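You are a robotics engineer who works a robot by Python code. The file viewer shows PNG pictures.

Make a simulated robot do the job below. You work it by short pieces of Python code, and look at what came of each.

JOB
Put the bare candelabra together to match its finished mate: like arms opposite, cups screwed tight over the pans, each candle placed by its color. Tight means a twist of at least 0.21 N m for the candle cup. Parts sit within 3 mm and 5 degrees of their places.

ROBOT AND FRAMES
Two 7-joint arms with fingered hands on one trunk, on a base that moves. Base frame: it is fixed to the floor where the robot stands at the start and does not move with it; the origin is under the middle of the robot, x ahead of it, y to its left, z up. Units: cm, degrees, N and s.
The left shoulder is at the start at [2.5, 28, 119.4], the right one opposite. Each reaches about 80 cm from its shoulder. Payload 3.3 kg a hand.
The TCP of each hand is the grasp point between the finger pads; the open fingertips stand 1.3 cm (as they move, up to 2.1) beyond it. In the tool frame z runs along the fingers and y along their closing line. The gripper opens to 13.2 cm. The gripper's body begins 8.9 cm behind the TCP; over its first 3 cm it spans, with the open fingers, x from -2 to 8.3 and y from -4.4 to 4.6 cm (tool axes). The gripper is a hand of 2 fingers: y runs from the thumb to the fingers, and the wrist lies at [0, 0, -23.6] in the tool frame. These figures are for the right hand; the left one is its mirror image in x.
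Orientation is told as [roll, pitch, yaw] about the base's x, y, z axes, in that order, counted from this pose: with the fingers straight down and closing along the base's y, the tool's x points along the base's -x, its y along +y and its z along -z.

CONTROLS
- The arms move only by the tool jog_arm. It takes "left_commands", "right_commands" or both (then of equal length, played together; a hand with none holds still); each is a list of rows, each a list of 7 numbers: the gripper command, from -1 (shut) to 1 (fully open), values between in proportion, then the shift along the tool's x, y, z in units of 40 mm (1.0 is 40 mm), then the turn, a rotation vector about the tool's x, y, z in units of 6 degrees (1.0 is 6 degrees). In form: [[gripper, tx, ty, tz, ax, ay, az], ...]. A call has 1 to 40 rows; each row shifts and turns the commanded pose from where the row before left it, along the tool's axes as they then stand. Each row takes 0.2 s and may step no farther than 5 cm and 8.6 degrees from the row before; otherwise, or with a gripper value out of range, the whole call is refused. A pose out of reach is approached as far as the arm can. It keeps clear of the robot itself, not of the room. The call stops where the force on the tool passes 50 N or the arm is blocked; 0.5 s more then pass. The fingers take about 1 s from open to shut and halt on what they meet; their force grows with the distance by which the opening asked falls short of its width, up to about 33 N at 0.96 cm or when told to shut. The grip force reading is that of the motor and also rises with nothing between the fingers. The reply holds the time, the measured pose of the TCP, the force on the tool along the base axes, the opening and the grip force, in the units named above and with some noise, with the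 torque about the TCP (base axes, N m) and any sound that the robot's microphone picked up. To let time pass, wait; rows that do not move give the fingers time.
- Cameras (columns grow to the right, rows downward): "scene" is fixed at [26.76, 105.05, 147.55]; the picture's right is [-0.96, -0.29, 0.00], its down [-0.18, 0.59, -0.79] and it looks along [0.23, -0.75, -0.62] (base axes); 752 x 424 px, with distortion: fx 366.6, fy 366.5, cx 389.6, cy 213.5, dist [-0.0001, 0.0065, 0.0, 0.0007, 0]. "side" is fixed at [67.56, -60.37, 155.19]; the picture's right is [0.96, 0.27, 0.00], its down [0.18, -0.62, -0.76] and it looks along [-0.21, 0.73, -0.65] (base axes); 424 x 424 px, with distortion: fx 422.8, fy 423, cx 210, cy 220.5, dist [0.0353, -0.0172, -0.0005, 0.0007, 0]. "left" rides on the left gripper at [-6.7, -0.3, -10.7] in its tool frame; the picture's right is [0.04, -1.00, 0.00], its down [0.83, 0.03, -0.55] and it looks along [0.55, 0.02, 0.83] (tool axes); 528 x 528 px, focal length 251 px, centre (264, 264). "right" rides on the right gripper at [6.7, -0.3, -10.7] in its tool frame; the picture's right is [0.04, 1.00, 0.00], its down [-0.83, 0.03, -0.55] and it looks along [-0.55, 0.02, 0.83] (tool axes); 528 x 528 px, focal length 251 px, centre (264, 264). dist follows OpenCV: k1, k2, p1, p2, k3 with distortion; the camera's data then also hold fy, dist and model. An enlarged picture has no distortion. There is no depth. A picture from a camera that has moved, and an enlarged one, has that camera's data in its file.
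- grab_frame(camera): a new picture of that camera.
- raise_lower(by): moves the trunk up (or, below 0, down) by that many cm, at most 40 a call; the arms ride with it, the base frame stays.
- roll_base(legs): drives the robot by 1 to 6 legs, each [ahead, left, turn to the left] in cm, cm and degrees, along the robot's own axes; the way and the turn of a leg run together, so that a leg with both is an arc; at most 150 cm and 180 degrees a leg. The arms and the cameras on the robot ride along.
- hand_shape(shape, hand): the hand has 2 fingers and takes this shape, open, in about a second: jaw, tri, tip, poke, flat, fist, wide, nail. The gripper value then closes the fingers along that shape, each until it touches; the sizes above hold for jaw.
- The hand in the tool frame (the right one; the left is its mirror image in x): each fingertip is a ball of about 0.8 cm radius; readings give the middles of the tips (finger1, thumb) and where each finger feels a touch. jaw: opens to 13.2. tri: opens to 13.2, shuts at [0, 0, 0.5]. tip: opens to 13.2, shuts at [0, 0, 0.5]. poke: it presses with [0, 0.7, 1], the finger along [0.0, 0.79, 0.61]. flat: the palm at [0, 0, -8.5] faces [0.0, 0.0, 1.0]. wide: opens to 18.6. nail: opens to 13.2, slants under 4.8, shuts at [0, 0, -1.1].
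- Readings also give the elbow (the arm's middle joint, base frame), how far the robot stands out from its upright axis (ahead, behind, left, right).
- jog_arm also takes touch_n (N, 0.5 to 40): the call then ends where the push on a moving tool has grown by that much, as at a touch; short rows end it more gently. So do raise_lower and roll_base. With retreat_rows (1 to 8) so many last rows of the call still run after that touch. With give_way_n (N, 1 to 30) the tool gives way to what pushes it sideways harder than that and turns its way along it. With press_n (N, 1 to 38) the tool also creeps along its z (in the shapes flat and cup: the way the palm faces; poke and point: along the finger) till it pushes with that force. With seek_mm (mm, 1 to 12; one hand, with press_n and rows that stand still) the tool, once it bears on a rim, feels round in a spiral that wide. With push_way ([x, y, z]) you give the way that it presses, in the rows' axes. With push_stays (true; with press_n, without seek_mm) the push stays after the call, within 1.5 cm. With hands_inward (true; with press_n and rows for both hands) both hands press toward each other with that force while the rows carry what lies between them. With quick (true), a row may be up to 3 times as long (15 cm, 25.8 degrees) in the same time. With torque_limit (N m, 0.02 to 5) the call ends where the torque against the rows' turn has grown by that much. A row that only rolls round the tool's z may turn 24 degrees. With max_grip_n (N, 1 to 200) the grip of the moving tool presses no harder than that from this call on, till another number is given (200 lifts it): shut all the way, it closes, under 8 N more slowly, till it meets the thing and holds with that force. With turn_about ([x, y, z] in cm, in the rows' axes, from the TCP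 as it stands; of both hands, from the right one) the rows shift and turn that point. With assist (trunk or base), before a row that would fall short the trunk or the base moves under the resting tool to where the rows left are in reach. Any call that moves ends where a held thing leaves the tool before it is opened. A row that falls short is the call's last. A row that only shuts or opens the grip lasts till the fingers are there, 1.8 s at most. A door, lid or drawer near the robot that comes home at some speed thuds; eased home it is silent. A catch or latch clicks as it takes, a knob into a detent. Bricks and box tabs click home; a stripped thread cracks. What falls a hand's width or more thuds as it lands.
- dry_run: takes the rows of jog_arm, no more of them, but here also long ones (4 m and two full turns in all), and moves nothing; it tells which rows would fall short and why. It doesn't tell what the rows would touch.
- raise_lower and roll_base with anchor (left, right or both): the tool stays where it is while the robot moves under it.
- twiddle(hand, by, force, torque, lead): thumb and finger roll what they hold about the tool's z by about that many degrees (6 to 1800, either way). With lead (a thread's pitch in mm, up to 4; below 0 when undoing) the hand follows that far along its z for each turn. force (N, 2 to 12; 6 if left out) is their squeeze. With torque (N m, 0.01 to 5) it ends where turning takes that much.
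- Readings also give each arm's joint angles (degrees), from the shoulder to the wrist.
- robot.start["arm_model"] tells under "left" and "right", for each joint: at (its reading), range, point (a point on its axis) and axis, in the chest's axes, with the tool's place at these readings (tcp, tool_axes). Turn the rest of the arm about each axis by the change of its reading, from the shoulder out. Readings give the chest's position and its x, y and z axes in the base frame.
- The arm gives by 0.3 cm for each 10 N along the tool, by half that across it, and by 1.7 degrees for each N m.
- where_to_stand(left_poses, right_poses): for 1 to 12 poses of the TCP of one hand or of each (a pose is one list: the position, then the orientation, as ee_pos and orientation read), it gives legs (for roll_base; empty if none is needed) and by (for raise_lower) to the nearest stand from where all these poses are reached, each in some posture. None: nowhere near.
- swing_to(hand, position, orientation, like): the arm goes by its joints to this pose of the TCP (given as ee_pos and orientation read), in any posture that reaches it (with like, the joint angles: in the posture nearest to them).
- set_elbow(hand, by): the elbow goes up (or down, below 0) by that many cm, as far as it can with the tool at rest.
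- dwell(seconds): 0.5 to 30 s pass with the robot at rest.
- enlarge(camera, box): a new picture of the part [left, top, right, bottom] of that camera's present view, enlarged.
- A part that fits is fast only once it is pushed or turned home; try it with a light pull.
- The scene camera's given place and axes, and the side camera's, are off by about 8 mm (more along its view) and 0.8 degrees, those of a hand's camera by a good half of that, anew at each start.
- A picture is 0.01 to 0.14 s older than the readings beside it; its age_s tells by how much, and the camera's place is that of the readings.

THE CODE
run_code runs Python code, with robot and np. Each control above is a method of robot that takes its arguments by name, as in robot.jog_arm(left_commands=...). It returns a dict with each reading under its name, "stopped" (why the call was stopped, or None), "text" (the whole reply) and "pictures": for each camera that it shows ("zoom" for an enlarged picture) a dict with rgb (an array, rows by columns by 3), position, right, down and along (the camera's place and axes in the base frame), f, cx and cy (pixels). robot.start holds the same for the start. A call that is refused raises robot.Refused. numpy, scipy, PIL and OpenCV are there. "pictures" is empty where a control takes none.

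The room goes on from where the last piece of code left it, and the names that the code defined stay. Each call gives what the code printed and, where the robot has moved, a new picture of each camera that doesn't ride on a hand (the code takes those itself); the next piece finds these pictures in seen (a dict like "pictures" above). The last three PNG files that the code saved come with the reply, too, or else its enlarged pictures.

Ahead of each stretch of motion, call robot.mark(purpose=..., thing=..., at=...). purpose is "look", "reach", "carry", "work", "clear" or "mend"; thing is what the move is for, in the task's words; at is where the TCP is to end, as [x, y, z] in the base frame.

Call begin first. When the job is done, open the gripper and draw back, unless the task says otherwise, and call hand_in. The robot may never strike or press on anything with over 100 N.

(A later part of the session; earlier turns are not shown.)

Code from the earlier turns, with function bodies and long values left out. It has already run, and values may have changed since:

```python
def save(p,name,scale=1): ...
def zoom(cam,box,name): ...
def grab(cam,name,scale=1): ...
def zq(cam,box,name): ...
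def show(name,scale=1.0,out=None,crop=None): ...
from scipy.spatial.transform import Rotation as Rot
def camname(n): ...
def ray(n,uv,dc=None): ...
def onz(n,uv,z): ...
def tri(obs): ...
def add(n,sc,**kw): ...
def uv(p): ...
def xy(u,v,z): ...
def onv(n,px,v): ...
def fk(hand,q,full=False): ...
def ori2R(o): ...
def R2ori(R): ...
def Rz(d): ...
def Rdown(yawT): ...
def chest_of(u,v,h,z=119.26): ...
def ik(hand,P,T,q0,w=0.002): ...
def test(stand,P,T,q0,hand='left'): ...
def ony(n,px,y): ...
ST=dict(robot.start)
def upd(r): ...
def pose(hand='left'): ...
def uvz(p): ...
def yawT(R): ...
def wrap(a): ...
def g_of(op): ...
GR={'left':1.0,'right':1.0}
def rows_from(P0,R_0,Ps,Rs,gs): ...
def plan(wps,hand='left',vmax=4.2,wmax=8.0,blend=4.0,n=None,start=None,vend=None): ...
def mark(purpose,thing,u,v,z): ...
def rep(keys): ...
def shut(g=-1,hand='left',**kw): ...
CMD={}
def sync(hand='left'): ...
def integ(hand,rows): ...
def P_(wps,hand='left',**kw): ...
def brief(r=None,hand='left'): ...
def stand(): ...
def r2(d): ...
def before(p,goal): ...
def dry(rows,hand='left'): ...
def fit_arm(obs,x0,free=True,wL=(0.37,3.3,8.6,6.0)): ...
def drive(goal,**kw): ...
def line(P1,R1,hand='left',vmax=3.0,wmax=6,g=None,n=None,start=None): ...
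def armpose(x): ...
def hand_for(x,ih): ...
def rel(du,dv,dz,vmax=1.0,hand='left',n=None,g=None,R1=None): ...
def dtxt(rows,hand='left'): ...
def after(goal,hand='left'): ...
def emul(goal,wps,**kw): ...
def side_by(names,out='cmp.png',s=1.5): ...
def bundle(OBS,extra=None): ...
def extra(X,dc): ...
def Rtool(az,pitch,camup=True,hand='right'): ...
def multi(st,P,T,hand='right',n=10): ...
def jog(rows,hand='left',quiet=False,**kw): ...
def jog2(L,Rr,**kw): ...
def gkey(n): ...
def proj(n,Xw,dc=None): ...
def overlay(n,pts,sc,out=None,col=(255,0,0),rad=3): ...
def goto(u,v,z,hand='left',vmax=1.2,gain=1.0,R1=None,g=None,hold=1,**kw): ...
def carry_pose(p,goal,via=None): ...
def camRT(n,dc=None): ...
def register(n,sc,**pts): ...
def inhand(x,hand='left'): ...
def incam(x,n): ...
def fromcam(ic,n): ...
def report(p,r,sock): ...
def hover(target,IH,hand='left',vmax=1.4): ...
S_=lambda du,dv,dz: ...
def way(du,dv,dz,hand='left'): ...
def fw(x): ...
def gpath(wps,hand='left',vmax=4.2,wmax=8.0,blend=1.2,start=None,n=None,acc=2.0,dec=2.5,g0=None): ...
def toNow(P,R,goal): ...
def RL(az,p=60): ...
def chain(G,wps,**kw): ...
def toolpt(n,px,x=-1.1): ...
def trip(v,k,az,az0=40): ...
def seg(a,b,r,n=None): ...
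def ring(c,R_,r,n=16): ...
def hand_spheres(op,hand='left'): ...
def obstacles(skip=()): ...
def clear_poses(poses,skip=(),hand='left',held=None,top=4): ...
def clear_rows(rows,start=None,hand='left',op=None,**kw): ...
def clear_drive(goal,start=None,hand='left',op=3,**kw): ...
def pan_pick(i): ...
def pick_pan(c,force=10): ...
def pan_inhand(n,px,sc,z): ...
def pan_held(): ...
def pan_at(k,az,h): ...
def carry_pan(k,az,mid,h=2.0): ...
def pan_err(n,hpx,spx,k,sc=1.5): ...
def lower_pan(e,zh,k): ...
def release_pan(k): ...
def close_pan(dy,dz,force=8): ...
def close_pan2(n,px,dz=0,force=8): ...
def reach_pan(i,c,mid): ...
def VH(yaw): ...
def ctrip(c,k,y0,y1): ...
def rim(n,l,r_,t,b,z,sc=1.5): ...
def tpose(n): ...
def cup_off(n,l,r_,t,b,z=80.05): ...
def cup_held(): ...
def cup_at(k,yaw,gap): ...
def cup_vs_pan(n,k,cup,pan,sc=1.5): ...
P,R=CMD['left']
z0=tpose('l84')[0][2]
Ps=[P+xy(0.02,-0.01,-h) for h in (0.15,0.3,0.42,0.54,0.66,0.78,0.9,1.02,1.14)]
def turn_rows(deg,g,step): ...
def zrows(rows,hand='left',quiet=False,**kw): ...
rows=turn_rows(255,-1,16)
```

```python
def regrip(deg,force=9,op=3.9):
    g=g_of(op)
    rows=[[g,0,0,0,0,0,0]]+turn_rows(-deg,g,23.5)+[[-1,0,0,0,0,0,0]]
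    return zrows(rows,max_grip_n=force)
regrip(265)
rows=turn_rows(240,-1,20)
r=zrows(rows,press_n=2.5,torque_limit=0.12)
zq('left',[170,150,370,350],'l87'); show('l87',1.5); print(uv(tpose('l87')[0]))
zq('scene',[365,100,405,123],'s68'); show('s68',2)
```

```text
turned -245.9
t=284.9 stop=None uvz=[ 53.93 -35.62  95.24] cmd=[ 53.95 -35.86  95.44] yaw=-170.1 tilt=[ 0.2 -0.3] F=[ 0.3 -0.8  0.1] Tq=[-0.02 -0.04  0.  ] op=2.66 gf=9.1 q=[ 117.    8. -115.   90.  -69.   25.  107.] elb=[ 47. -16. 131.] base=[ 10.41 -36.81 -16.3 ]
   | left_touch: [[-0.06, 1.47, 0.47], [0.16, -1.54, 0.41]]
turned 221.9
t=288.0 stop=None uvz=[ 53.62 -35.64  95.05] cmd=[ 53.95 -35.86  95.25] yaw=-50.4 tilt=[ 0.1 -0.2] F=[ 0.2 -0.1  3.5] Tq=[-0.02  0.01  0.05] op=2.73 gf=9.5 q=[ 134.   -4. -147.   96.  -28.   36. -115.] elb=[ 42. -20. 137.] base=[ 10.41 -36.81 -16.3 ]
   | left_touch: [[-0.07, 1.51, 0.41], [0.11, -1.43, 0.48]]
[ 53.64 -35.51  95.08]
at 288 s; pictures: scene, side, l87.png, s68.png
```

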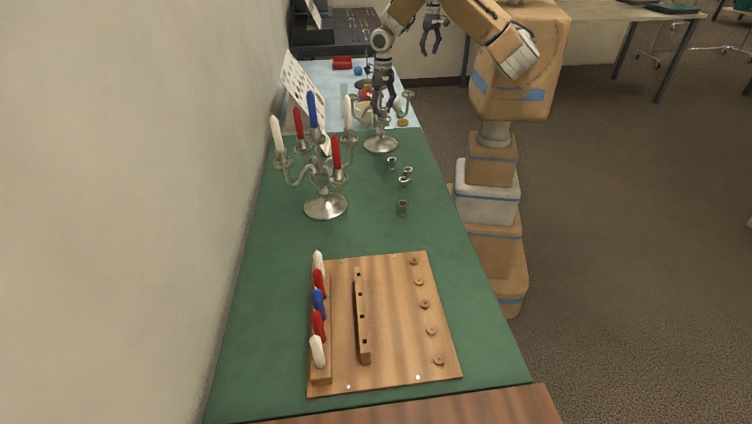

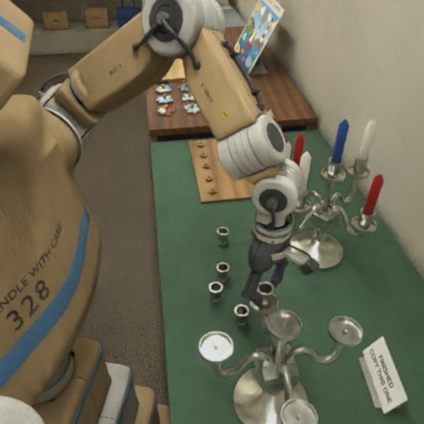

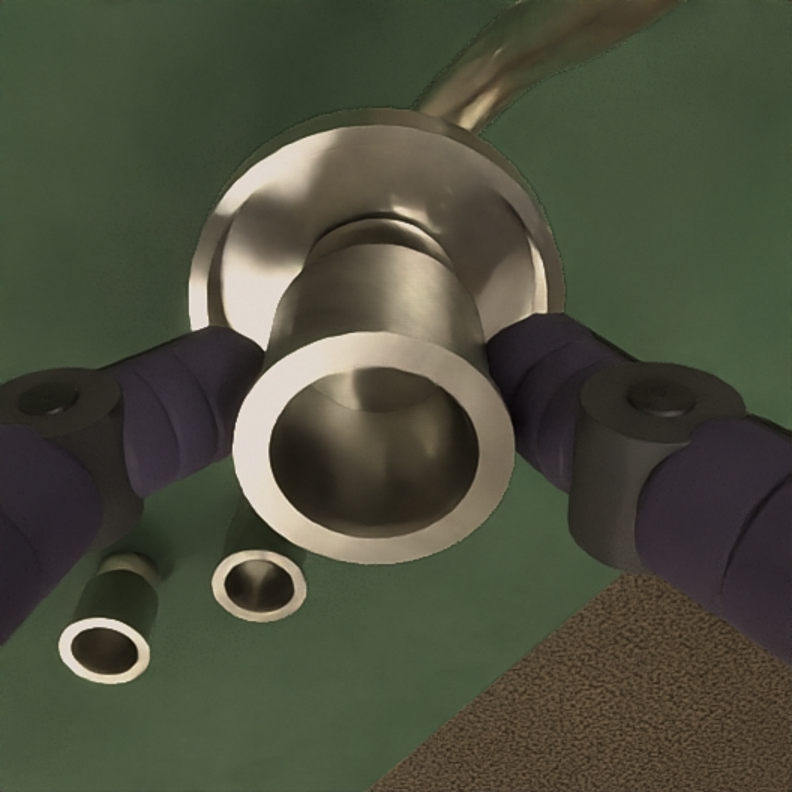

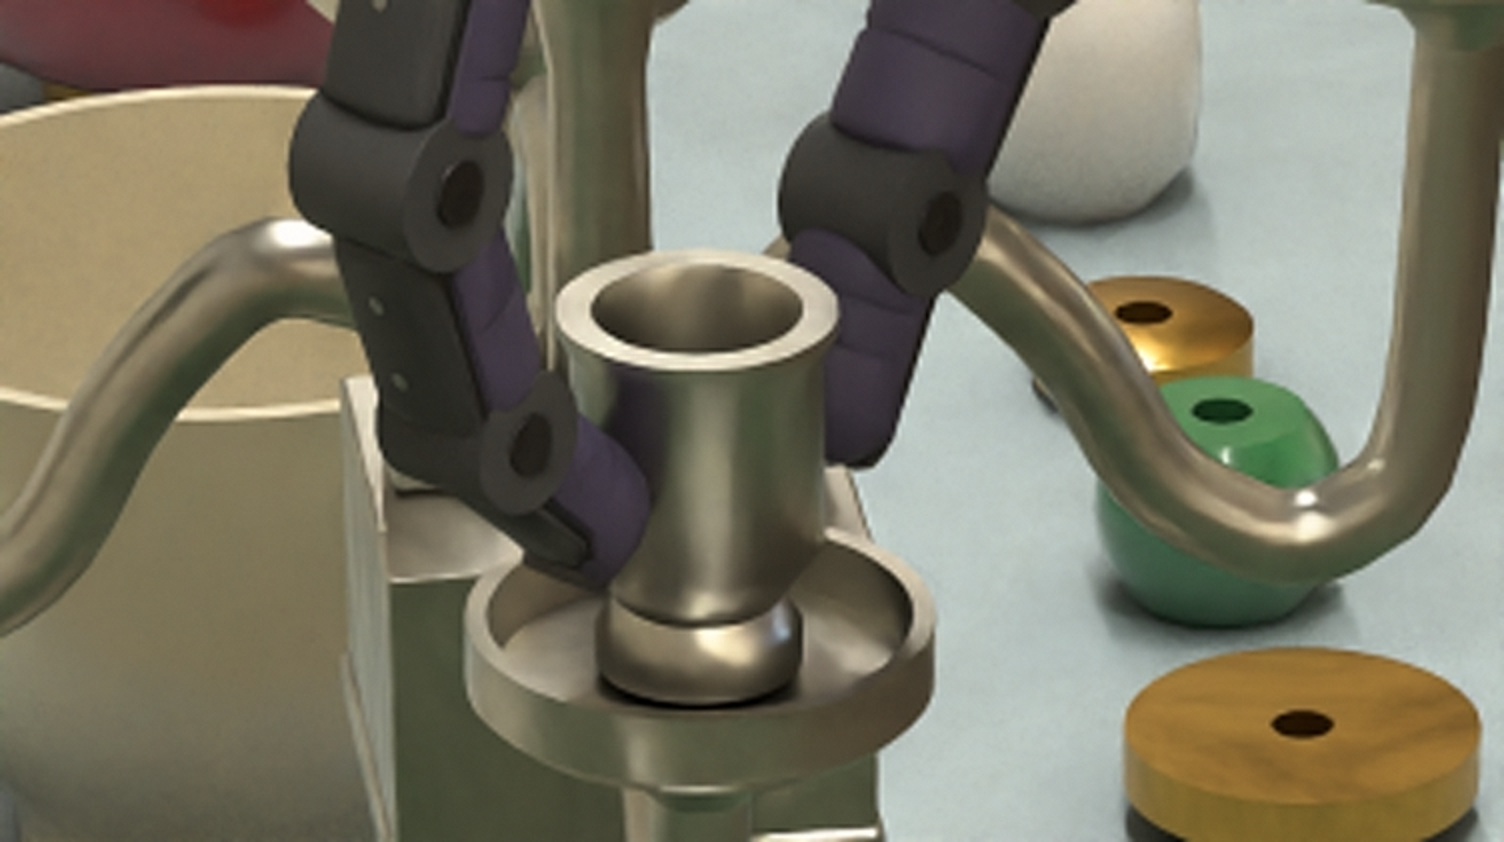

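```python
def regrip(deg,force=9,op=3.9,up=0.0):
    g=g_of(op); T=turn_rows(-deg,g,23.5)
    rows=[[g,0,0,0,0,0,0]]
    if up: rows+=[[g,0,0,-up/4,0,0,-1.0]]; T=turn_rows(-deg+6,g,23.5)
    rows+=T+[[-1,0,0,0,0,0,0]]
    return zrows(rows,max_grip_n=force)
regrip(240,up=0.25)
rows=turn_rows(240,-1,14)
r=zrows(rows,press_n=2,torque_limit=0.10)
zq('left',[170,150,370,350],'l88'); show('l88',1.5); print(uv(tpose('l88')[0]))
zq('scene',[365,100,405,123],'s69'); show('s69',2)
```

```text
turned -221.8
t=293.1 stop=None uvz=[ 53.66 -35.61  95.27] cmd=[ 53.95 -35.86  95.5 ] yaw=-170.2 tilt=[ 0.2 -0.2] F=[ 1.   0.6 -0.5] Tq=[ 0.02 -0.02  0.03] op=2.66 gf=9.1 q=[ 117.    8. -115.   90.  -69.   25.  107.] elb=[ 47. -16. 131.] base=[ 10.41 -36.81 -16.3 ]
   | left_touch: [[-0.07, 1.51, 0.52], [0.18, -1.36, 0.43]]
turned 221.8
t=297.4 stop=None uvz=[ 53.7  -35.64  95.09] cmd=[ 53.95 -35.86  95.32] yaw=-50.2 tilt=[0. 0.] F=[ 0.  -0.7  1.4] Tq=[-0.02  0.04 -0.01] op=2.62 gf=9.1 q=[ 134.   -4. -146.   96.  -28.   36. -115.] elb=[ 42. -20. 137.] base=[ 10.41 -36.81 -16.3 ]
   | left_touch: [[-0.1, 1.5, 0.49], [0.1, -1.39, 0.36]]
[ 53.61 -35.62  95.17]
at 297 s; pictures: scene, side, l88.png, s69.png
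```

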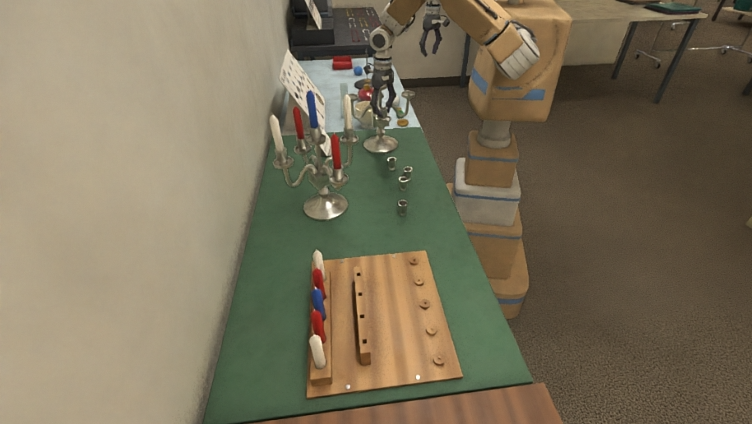

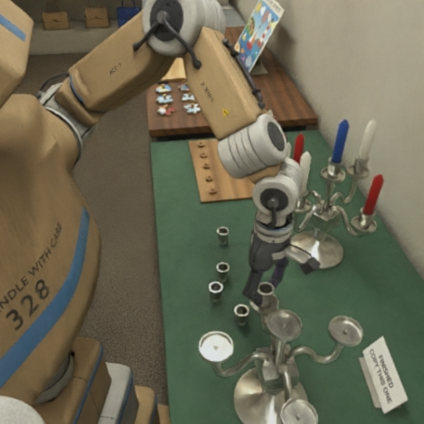

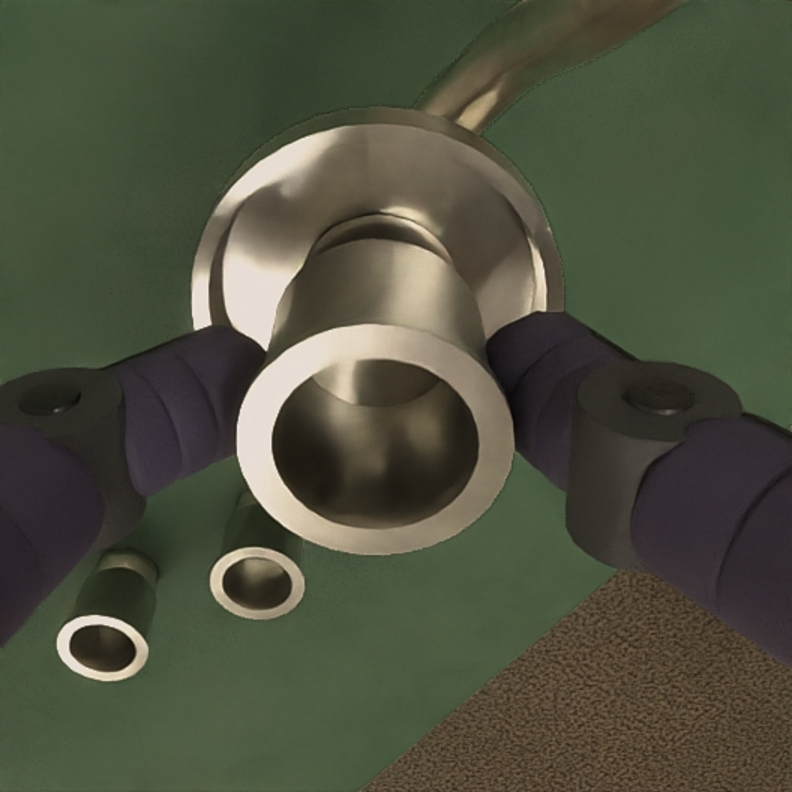

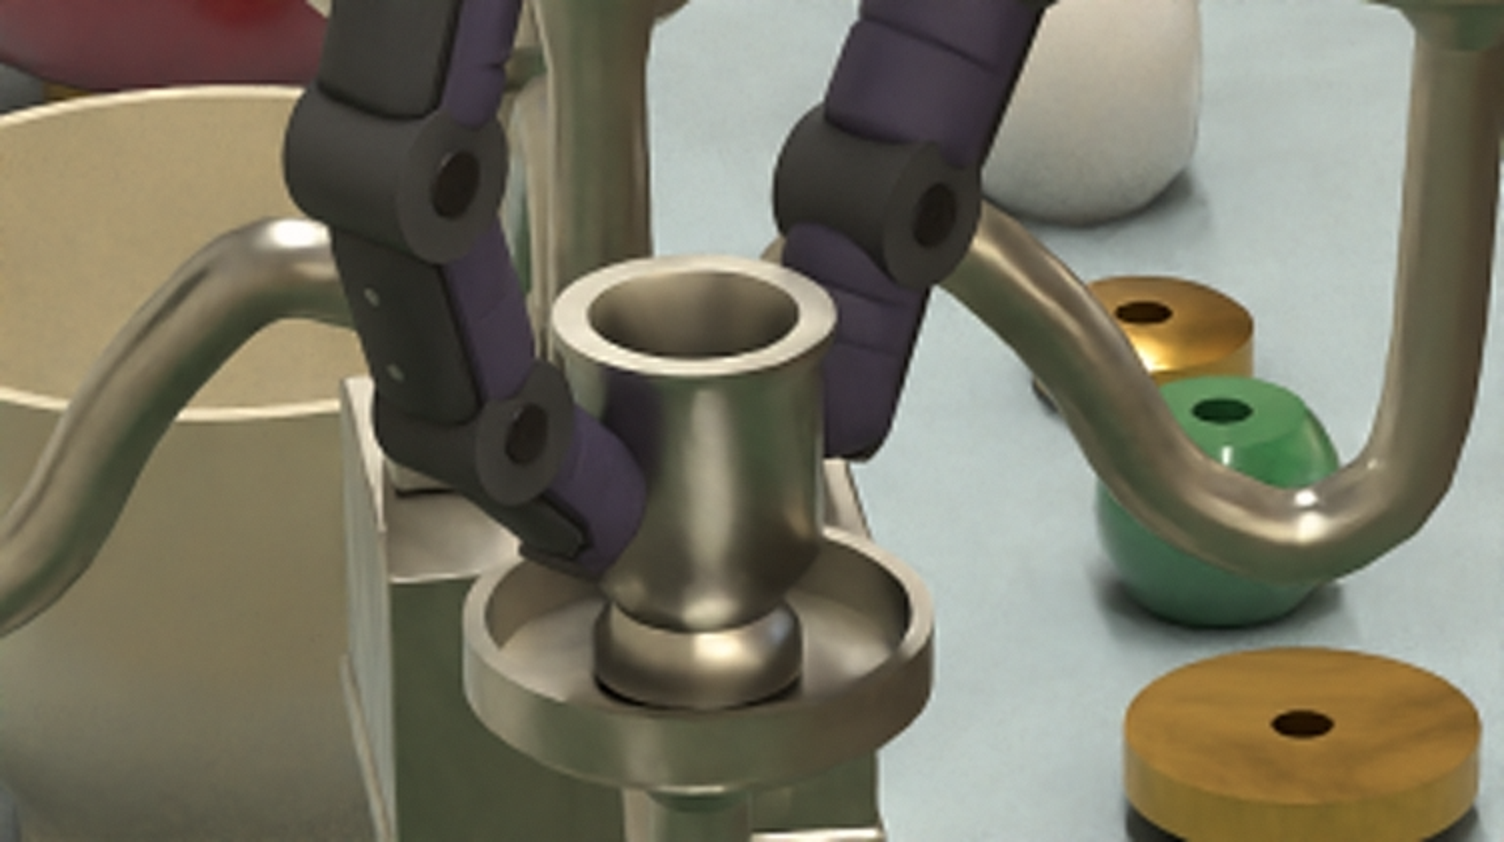

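```python
regrip(280,up=0.15)
rows=turn_rows(310,-1,14); print(dtxt(rows))
r=zrows(rows,press_n=2,torque_limit=0.10)
zq('left',[170,150,370,350],'l89'); show('l89',1.5); print(uv(tpose('l89')[0]))
zq('scene',[365,100,405,123],'s70'); show('s70',2)
```

```text
turned -261.3
t=302.9 stop=None uvz=[ 53.71 -35.63  95.33] cmd=[ 53.95 -35.86  95.47] yaw=-130.3 tilt=[-0.2 -0.5] F=[-0.6  1.3  1.2] Tq=[-0.01  0.04  0.02] op=2.64 gf=8.8 q=[ 115.    9. -113.   90.  -71.   23.  146.] elb=[ 48. -16. 130.] base=[ 10.41 -36.81 -16.3 ]
   | left_touch: [[0.02, 1.46, 0.44], [-0.04, -1.35, 0.37]]
every row is in reach
turned 290.4
t=308.2 stop=None uvz=[ 53.62 -35.61  95.06] cmd=[ 53.95 -35.86  95.2 ] yaw=-80.1 tilt=[-0.1 -0.1] F=[-0.6  0.1  2.1] Tq=[0.02 0.05 0.04] op=2.65 gf=9.2 q=[ 134.   -4. -148.   97.  -26.   36. -144.] elb=[ 42. -20. 138.] base=[ 10.41 -36.81 -16.3 ]
   | left_touch: [[0.0, 1.51, 0.41], [0.07, -1.4, 0.4]]
[ 53.78 -35.54  95.07]
at 308 s; pictures: scene, side, l89.png, s70.png
```

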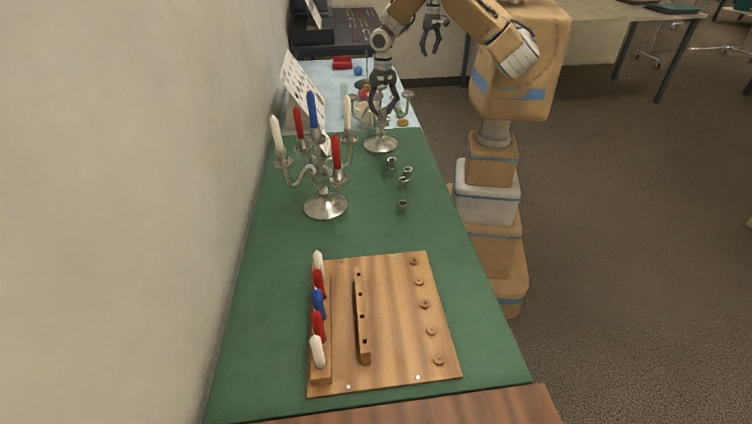

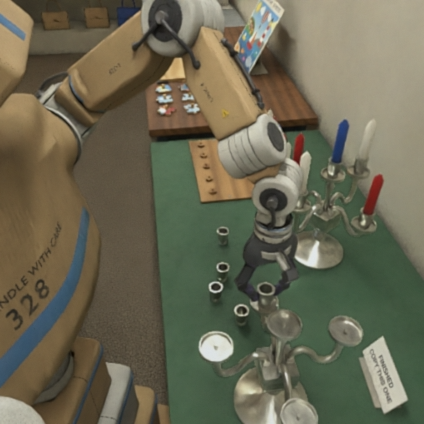

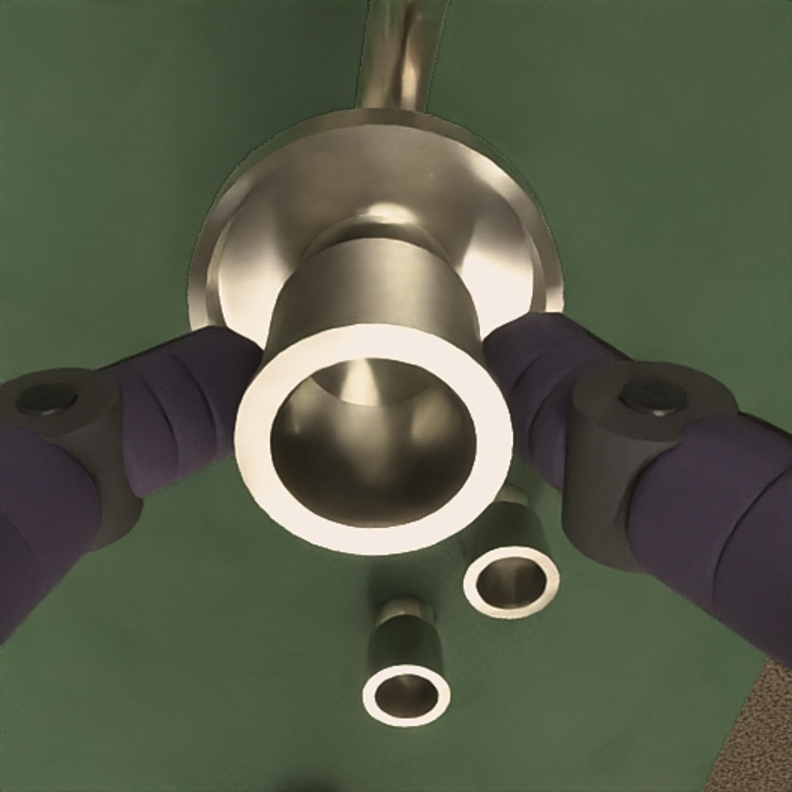

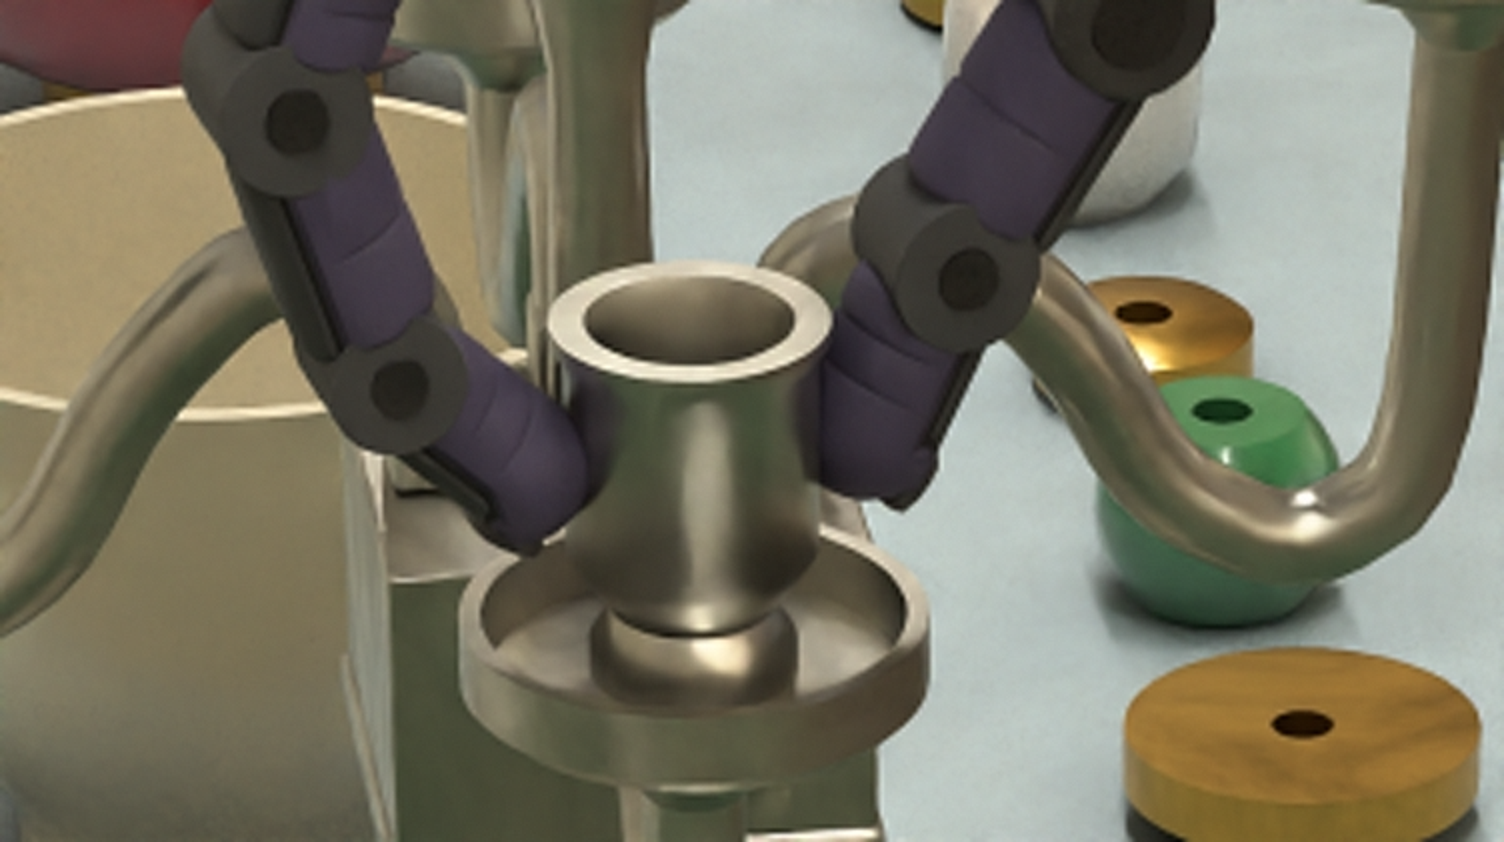

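```python
def regrip(deg,force=9,op=3.9,up=0.0,du=0,dv=0):
    g=g_of(op); P,R=CMD['left']; d=xy(du,dv,up)
    jog([[g,0,0,0,0,0,0]],quiet=True)
    T=turn_rows(-deg+6,g,23.5); first=[g]+[float(a) for a in R.T@d/4]+[0,0,-1.0]
    return jog([first]+T+[[-1,0,0,0,0,0,0]],max_grip_n=force)
regrip(170,force=20,up=0.15,du=-0.1)
r=zrows(turn_rows(150,-1,6),torque_limit=0.12)
r=robot.dwell(seconds=0.5) if False else None
print(ST['text'][-400:])
zq('scene',[365,100,405,123],'s71'); show('s71',2)
```

```text
t=313.5 stop=None uvz=[ 53.58 -35.66  95.26] cmd=[ 53.85 -35.86  95.35] yaw=90.1 tilt=[ 0.2 -0.5] F=[ 1.1 -1.9 -0.9] Tq=[-0.01 -0.03  0.01] op=2.46 gf=9.0 q=[ 116.    9. -114.   90.  -70.   23.    7.] elb=[ 47. -16. 131.] base=[ 10.41 -36.81 -16.3 ]
   | left_touch: [[-0.14, 1.53, 0.53], [0.07, -1.46, 0.51]]
turned 73.3
t=317.2 stop=stopped in row 15 (left hand): the torque grew by the amount asked; the commanded pose is now the measured one uvz=[ 53.83 -35.65  95.26] cmd=[ 53.85 -35.86  95.35] yaw=11.7 tilt=[-0.  -0.4] F=[ 2.3 -0.4  0.4] Tq=[-0.03  0.    0.1 ] op=2.46 gf=20.3 q=[ 123.    6. -125.   93.  -57.   29.  -66.] elb=[ 46. -17. 133.] base=[ 10.41 -36.81 -16.3 ]
   | left_touch: [[0.1, 1.51, 0.39], [0.17, -1.51, 0.36]] | stopped in row 15 (left hand): the torque grew by the amount asked; the commanded pose is now the measured one
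 the tool's z of: [110.0, -250.0]
trunk travel left (down, up): [-47.6, 28.5]
robot x, y, heading: [24.59, -29.31, 7.9]
stands out: [50.0, 30.9, 34.9, 56.5]
chest position: [25.27, -28.76, 119.43]
chest axes: [[0.9904, 0.1347, -0.0293], [-0.1348, 0.9909, 0.0012], [0.0292, 0.0027, 0.9996]]
stopped in row 15 (left hand): the torque grew by the amount asked; the commanded pose is now the measured one
at 317 s; pictures: scene, side, s71.png
```

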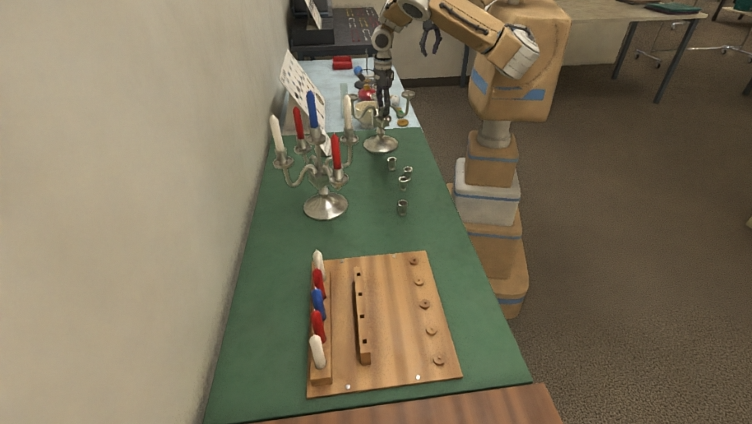

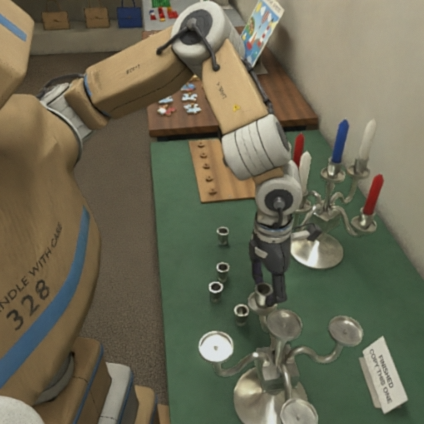

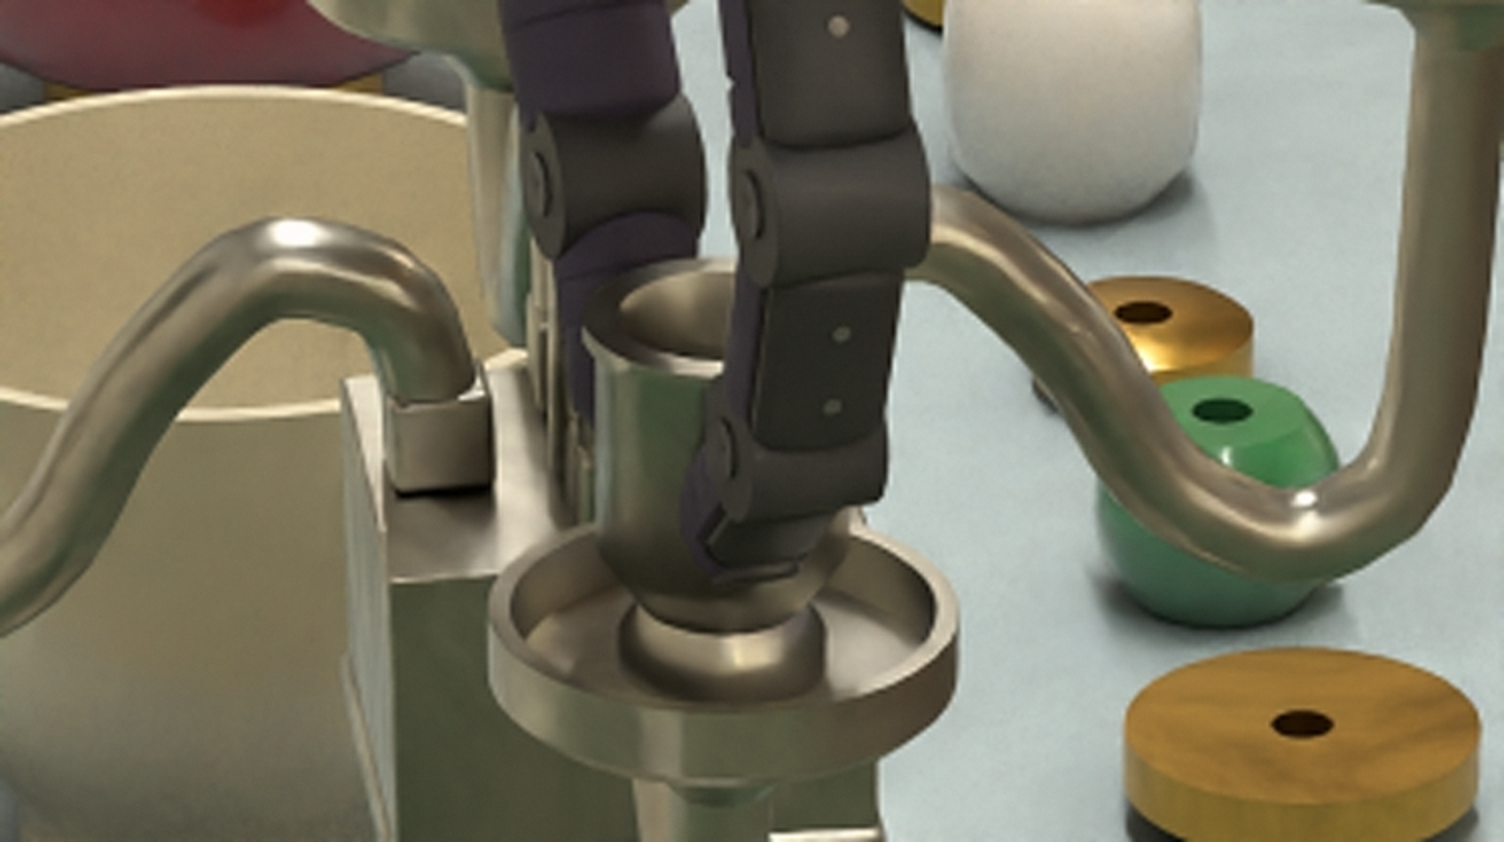

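```python
r=zrows([[-1,0,0,0,0,0,0.5]]*24,torque_limit=0.19,max_grip_n=24)
zq('scene',[365,100,405,123],'s72'); show('s72',2)
zq('left',[170,150,370,350],'l90'); show('l90',1.5)
```

```text
turned 17.1
t=320.6 stop=stopped in row 8 (left hand): the torque grew by the amount asked; the commanded pose is now the measured one uvz=[ 53.81 -35.73  95.24] cmd=[ 53.85 -35.86  95.33] yaw=-7.1 tilt=[ 0.  -0.7] F=[ 4.5 -0.9 -0.4] Tq=[-0.02 -0.04  0.17] op=2.47 gf=23.6 q=[ 124.    5. -127.   93.  -54.   30.  -83.] elb=[ 45. -17. 134.] base=[ 10.41 -36.81 -16.3 ]
   | left_touch: [[0.14, 1.36, 0.35], [0.17, -1.45, 0.41]] | stopped in row 8 (left hand): the torque grew by the amount asked; the commanded pose is now the measured one
at 321 s; pictures: scene, side, s72.png, l90.png
```

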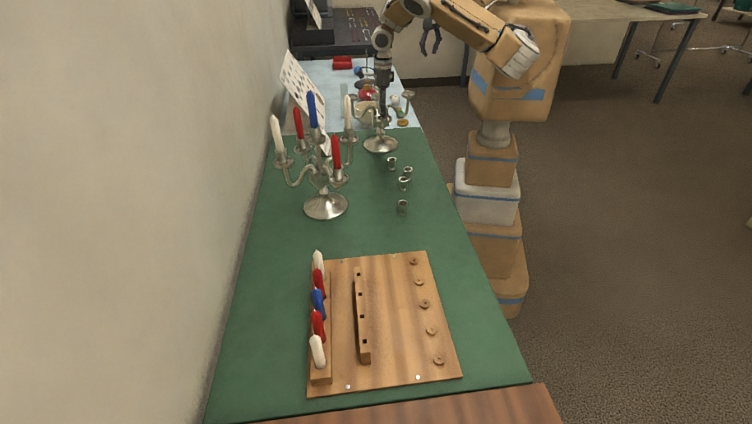

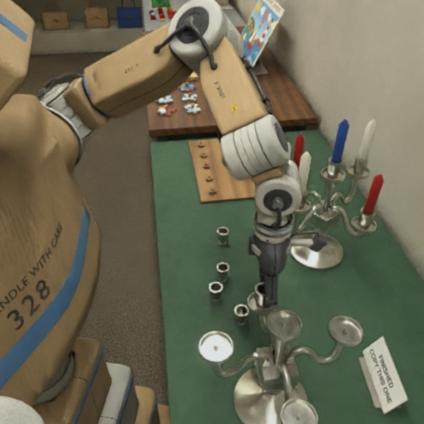

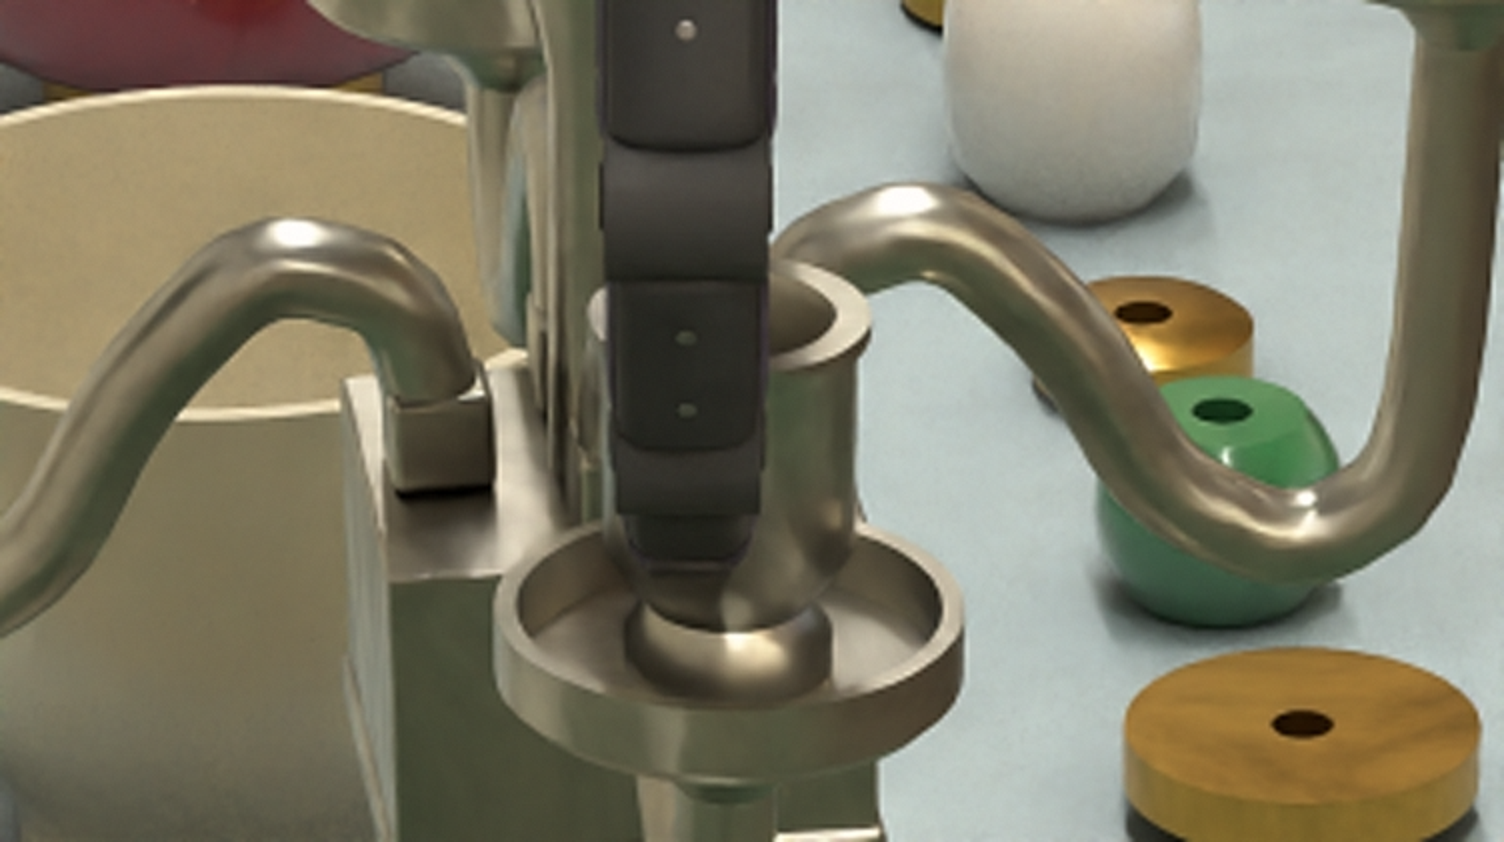

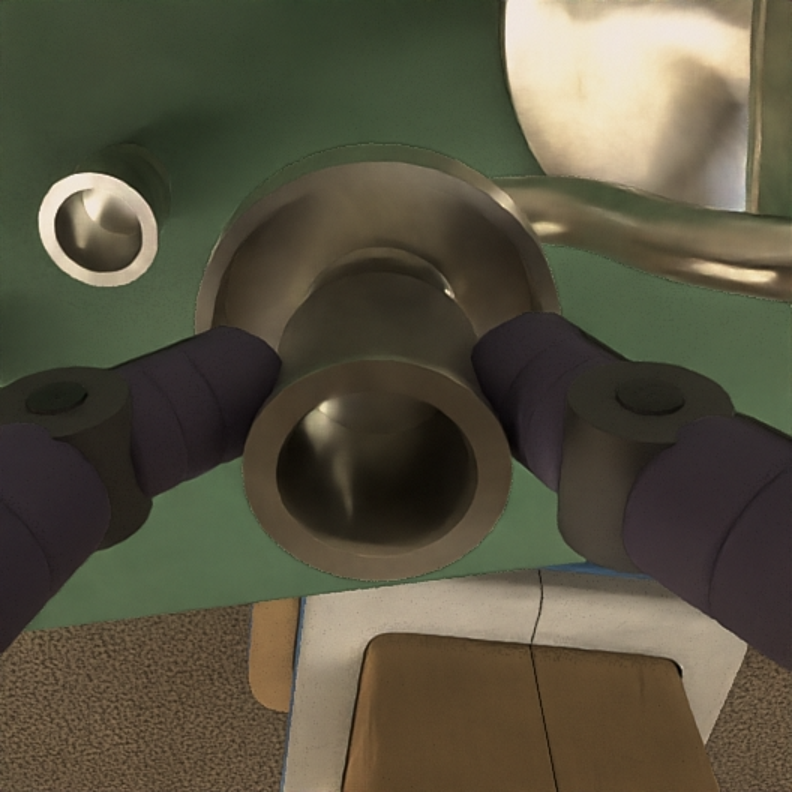

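```python
g=g_of(4.0)
jog([[g,0,0,0,0,0,0]]+turn_rows(-110,g,23.5))
zq('left',[170,150,370,350],'l91'); show('l91',1.5)
zq('scene',[365,100,405,123],'s73'); show('s73',2)
```

```text
t=323.1 stop=None uvz=[ 53.81 -35.69  95.28] cmd=[ 53.85 -35.86  95.33] yaw=102.6 tilt=[ 0.1 -0.8] F=[ 0.5 -0.6 -0.5] Tq=[-0.02 -0.01  0.02] op=3.94 gf=0.1 q=[ 116.    8. -114.   90.  -70.   24.   20.] elb=[ 47. -16. 131.] base=[ 10.41 -36.81 -16.3 ]
at 323 s; pictures: scene, side, l91.png, s73.png
```

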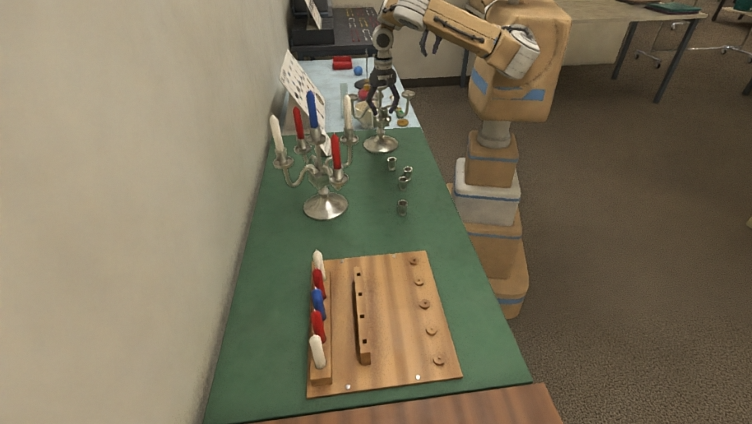

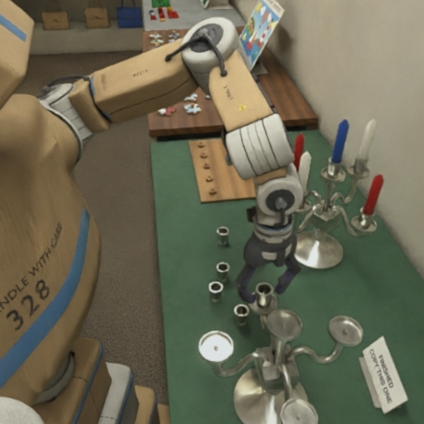

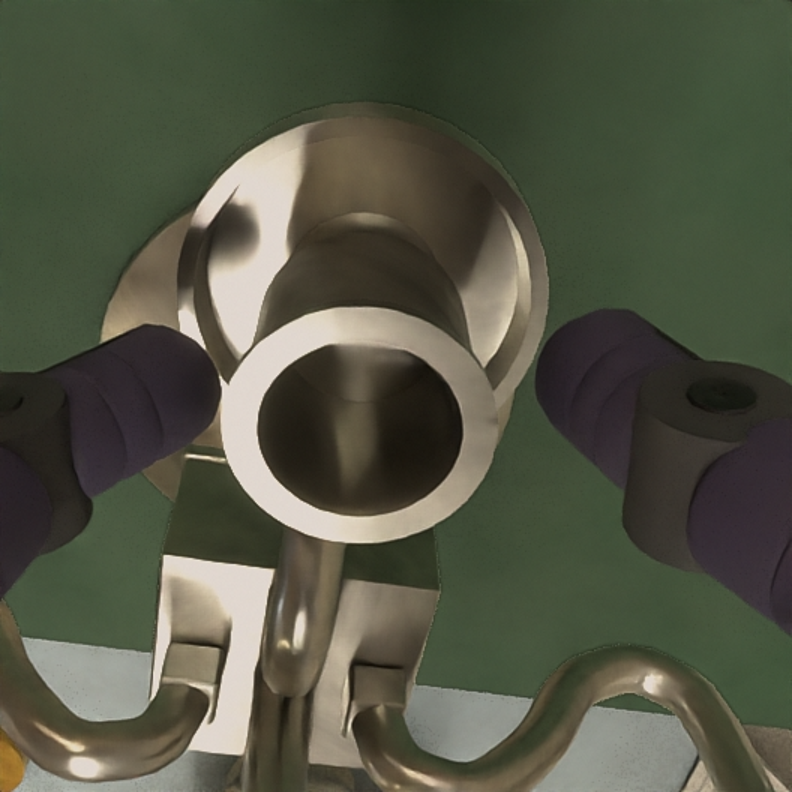

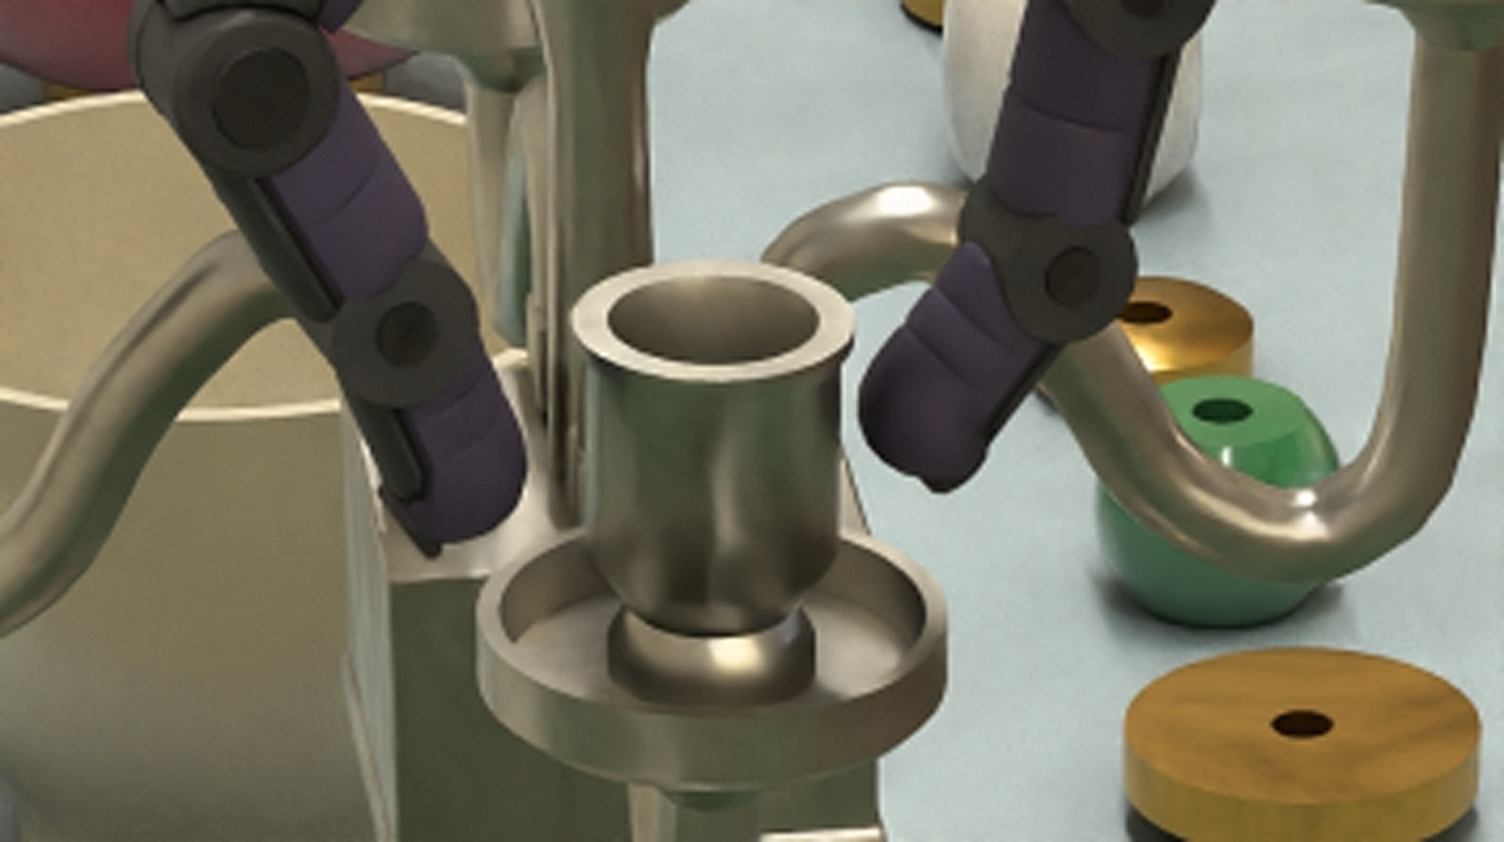

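```python
P,R=CMD['left']
jog(rows_from(P,R,[P+xy(-0.1,0,0)],[R],[g_of(3.4)]),quiet=True); shut(-1,max_grip_n=24)
y0=yawT(pose()[1])
r=zrows([[-1,0,0,0,0,0,0.4]]*24,torque_limit=0.29); print('yaw turned',wrap(y0-yawT(pose()[1])))
zq('scene',[365,100,405,123],'s74'); show('s74',2)
zq('left',[170,150,370,350],'l92'); show('l92',1.5)
```

```text
t=325.1 stop=None uvz=[ 53.71 -35.85  95.27] cmd=[ 53.75 -35.86  95.33] yaw=102.4 tilt=[-0.  -0.8] F=[-1.2 -0.   1. ] Tq=[0.02 0.01 0.03] op=2.29 gf=24.3 q=[ 116.    8. -114.   90.  -70.   24.   20.] elb=[ 47. -16. 131.] base=[ 10.41 -36.81 -16.3 ]
   | left_mean force: [0.09, 0.17, 0.12] | left_touch: [[0.0, 1.62, 0.54], [0.02, -1.25, 0.37]] | right_mean force: [0.08, -0.11, 0.02]
turned 13.5
t=328.4 stop=stopped in row 7 (left hand): the torque grew by the amount asked; the commanded pose is now the measured one uvz=[ 53.65 -35.72  95.18] cmd=[ 53.75 -35.86  95.24] yaw=88.3 tilt=[-0.2 -0.6] F=[ 1.2  0.  -0.1] Tq=[-0.02 -0.02  0.27] op=2.26 gf=24.0 q=[ 117.    8. -116.   91.  -68.   24.    6.] elb=[ 47. -16. 131.] base=[ 10.41 -36.81 -16.3 ]
   | left_touch: [[-0.07, 1.59, 0.52], [0.13, -1.4, 0.44]] | stopped in row 7 (left hand): the torque grew by the amount asked; the commanded pose is now the measured one
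yaw turned 14.100349079319358
at 328 s; pictures: scene, side, s74.png, l92.png
```

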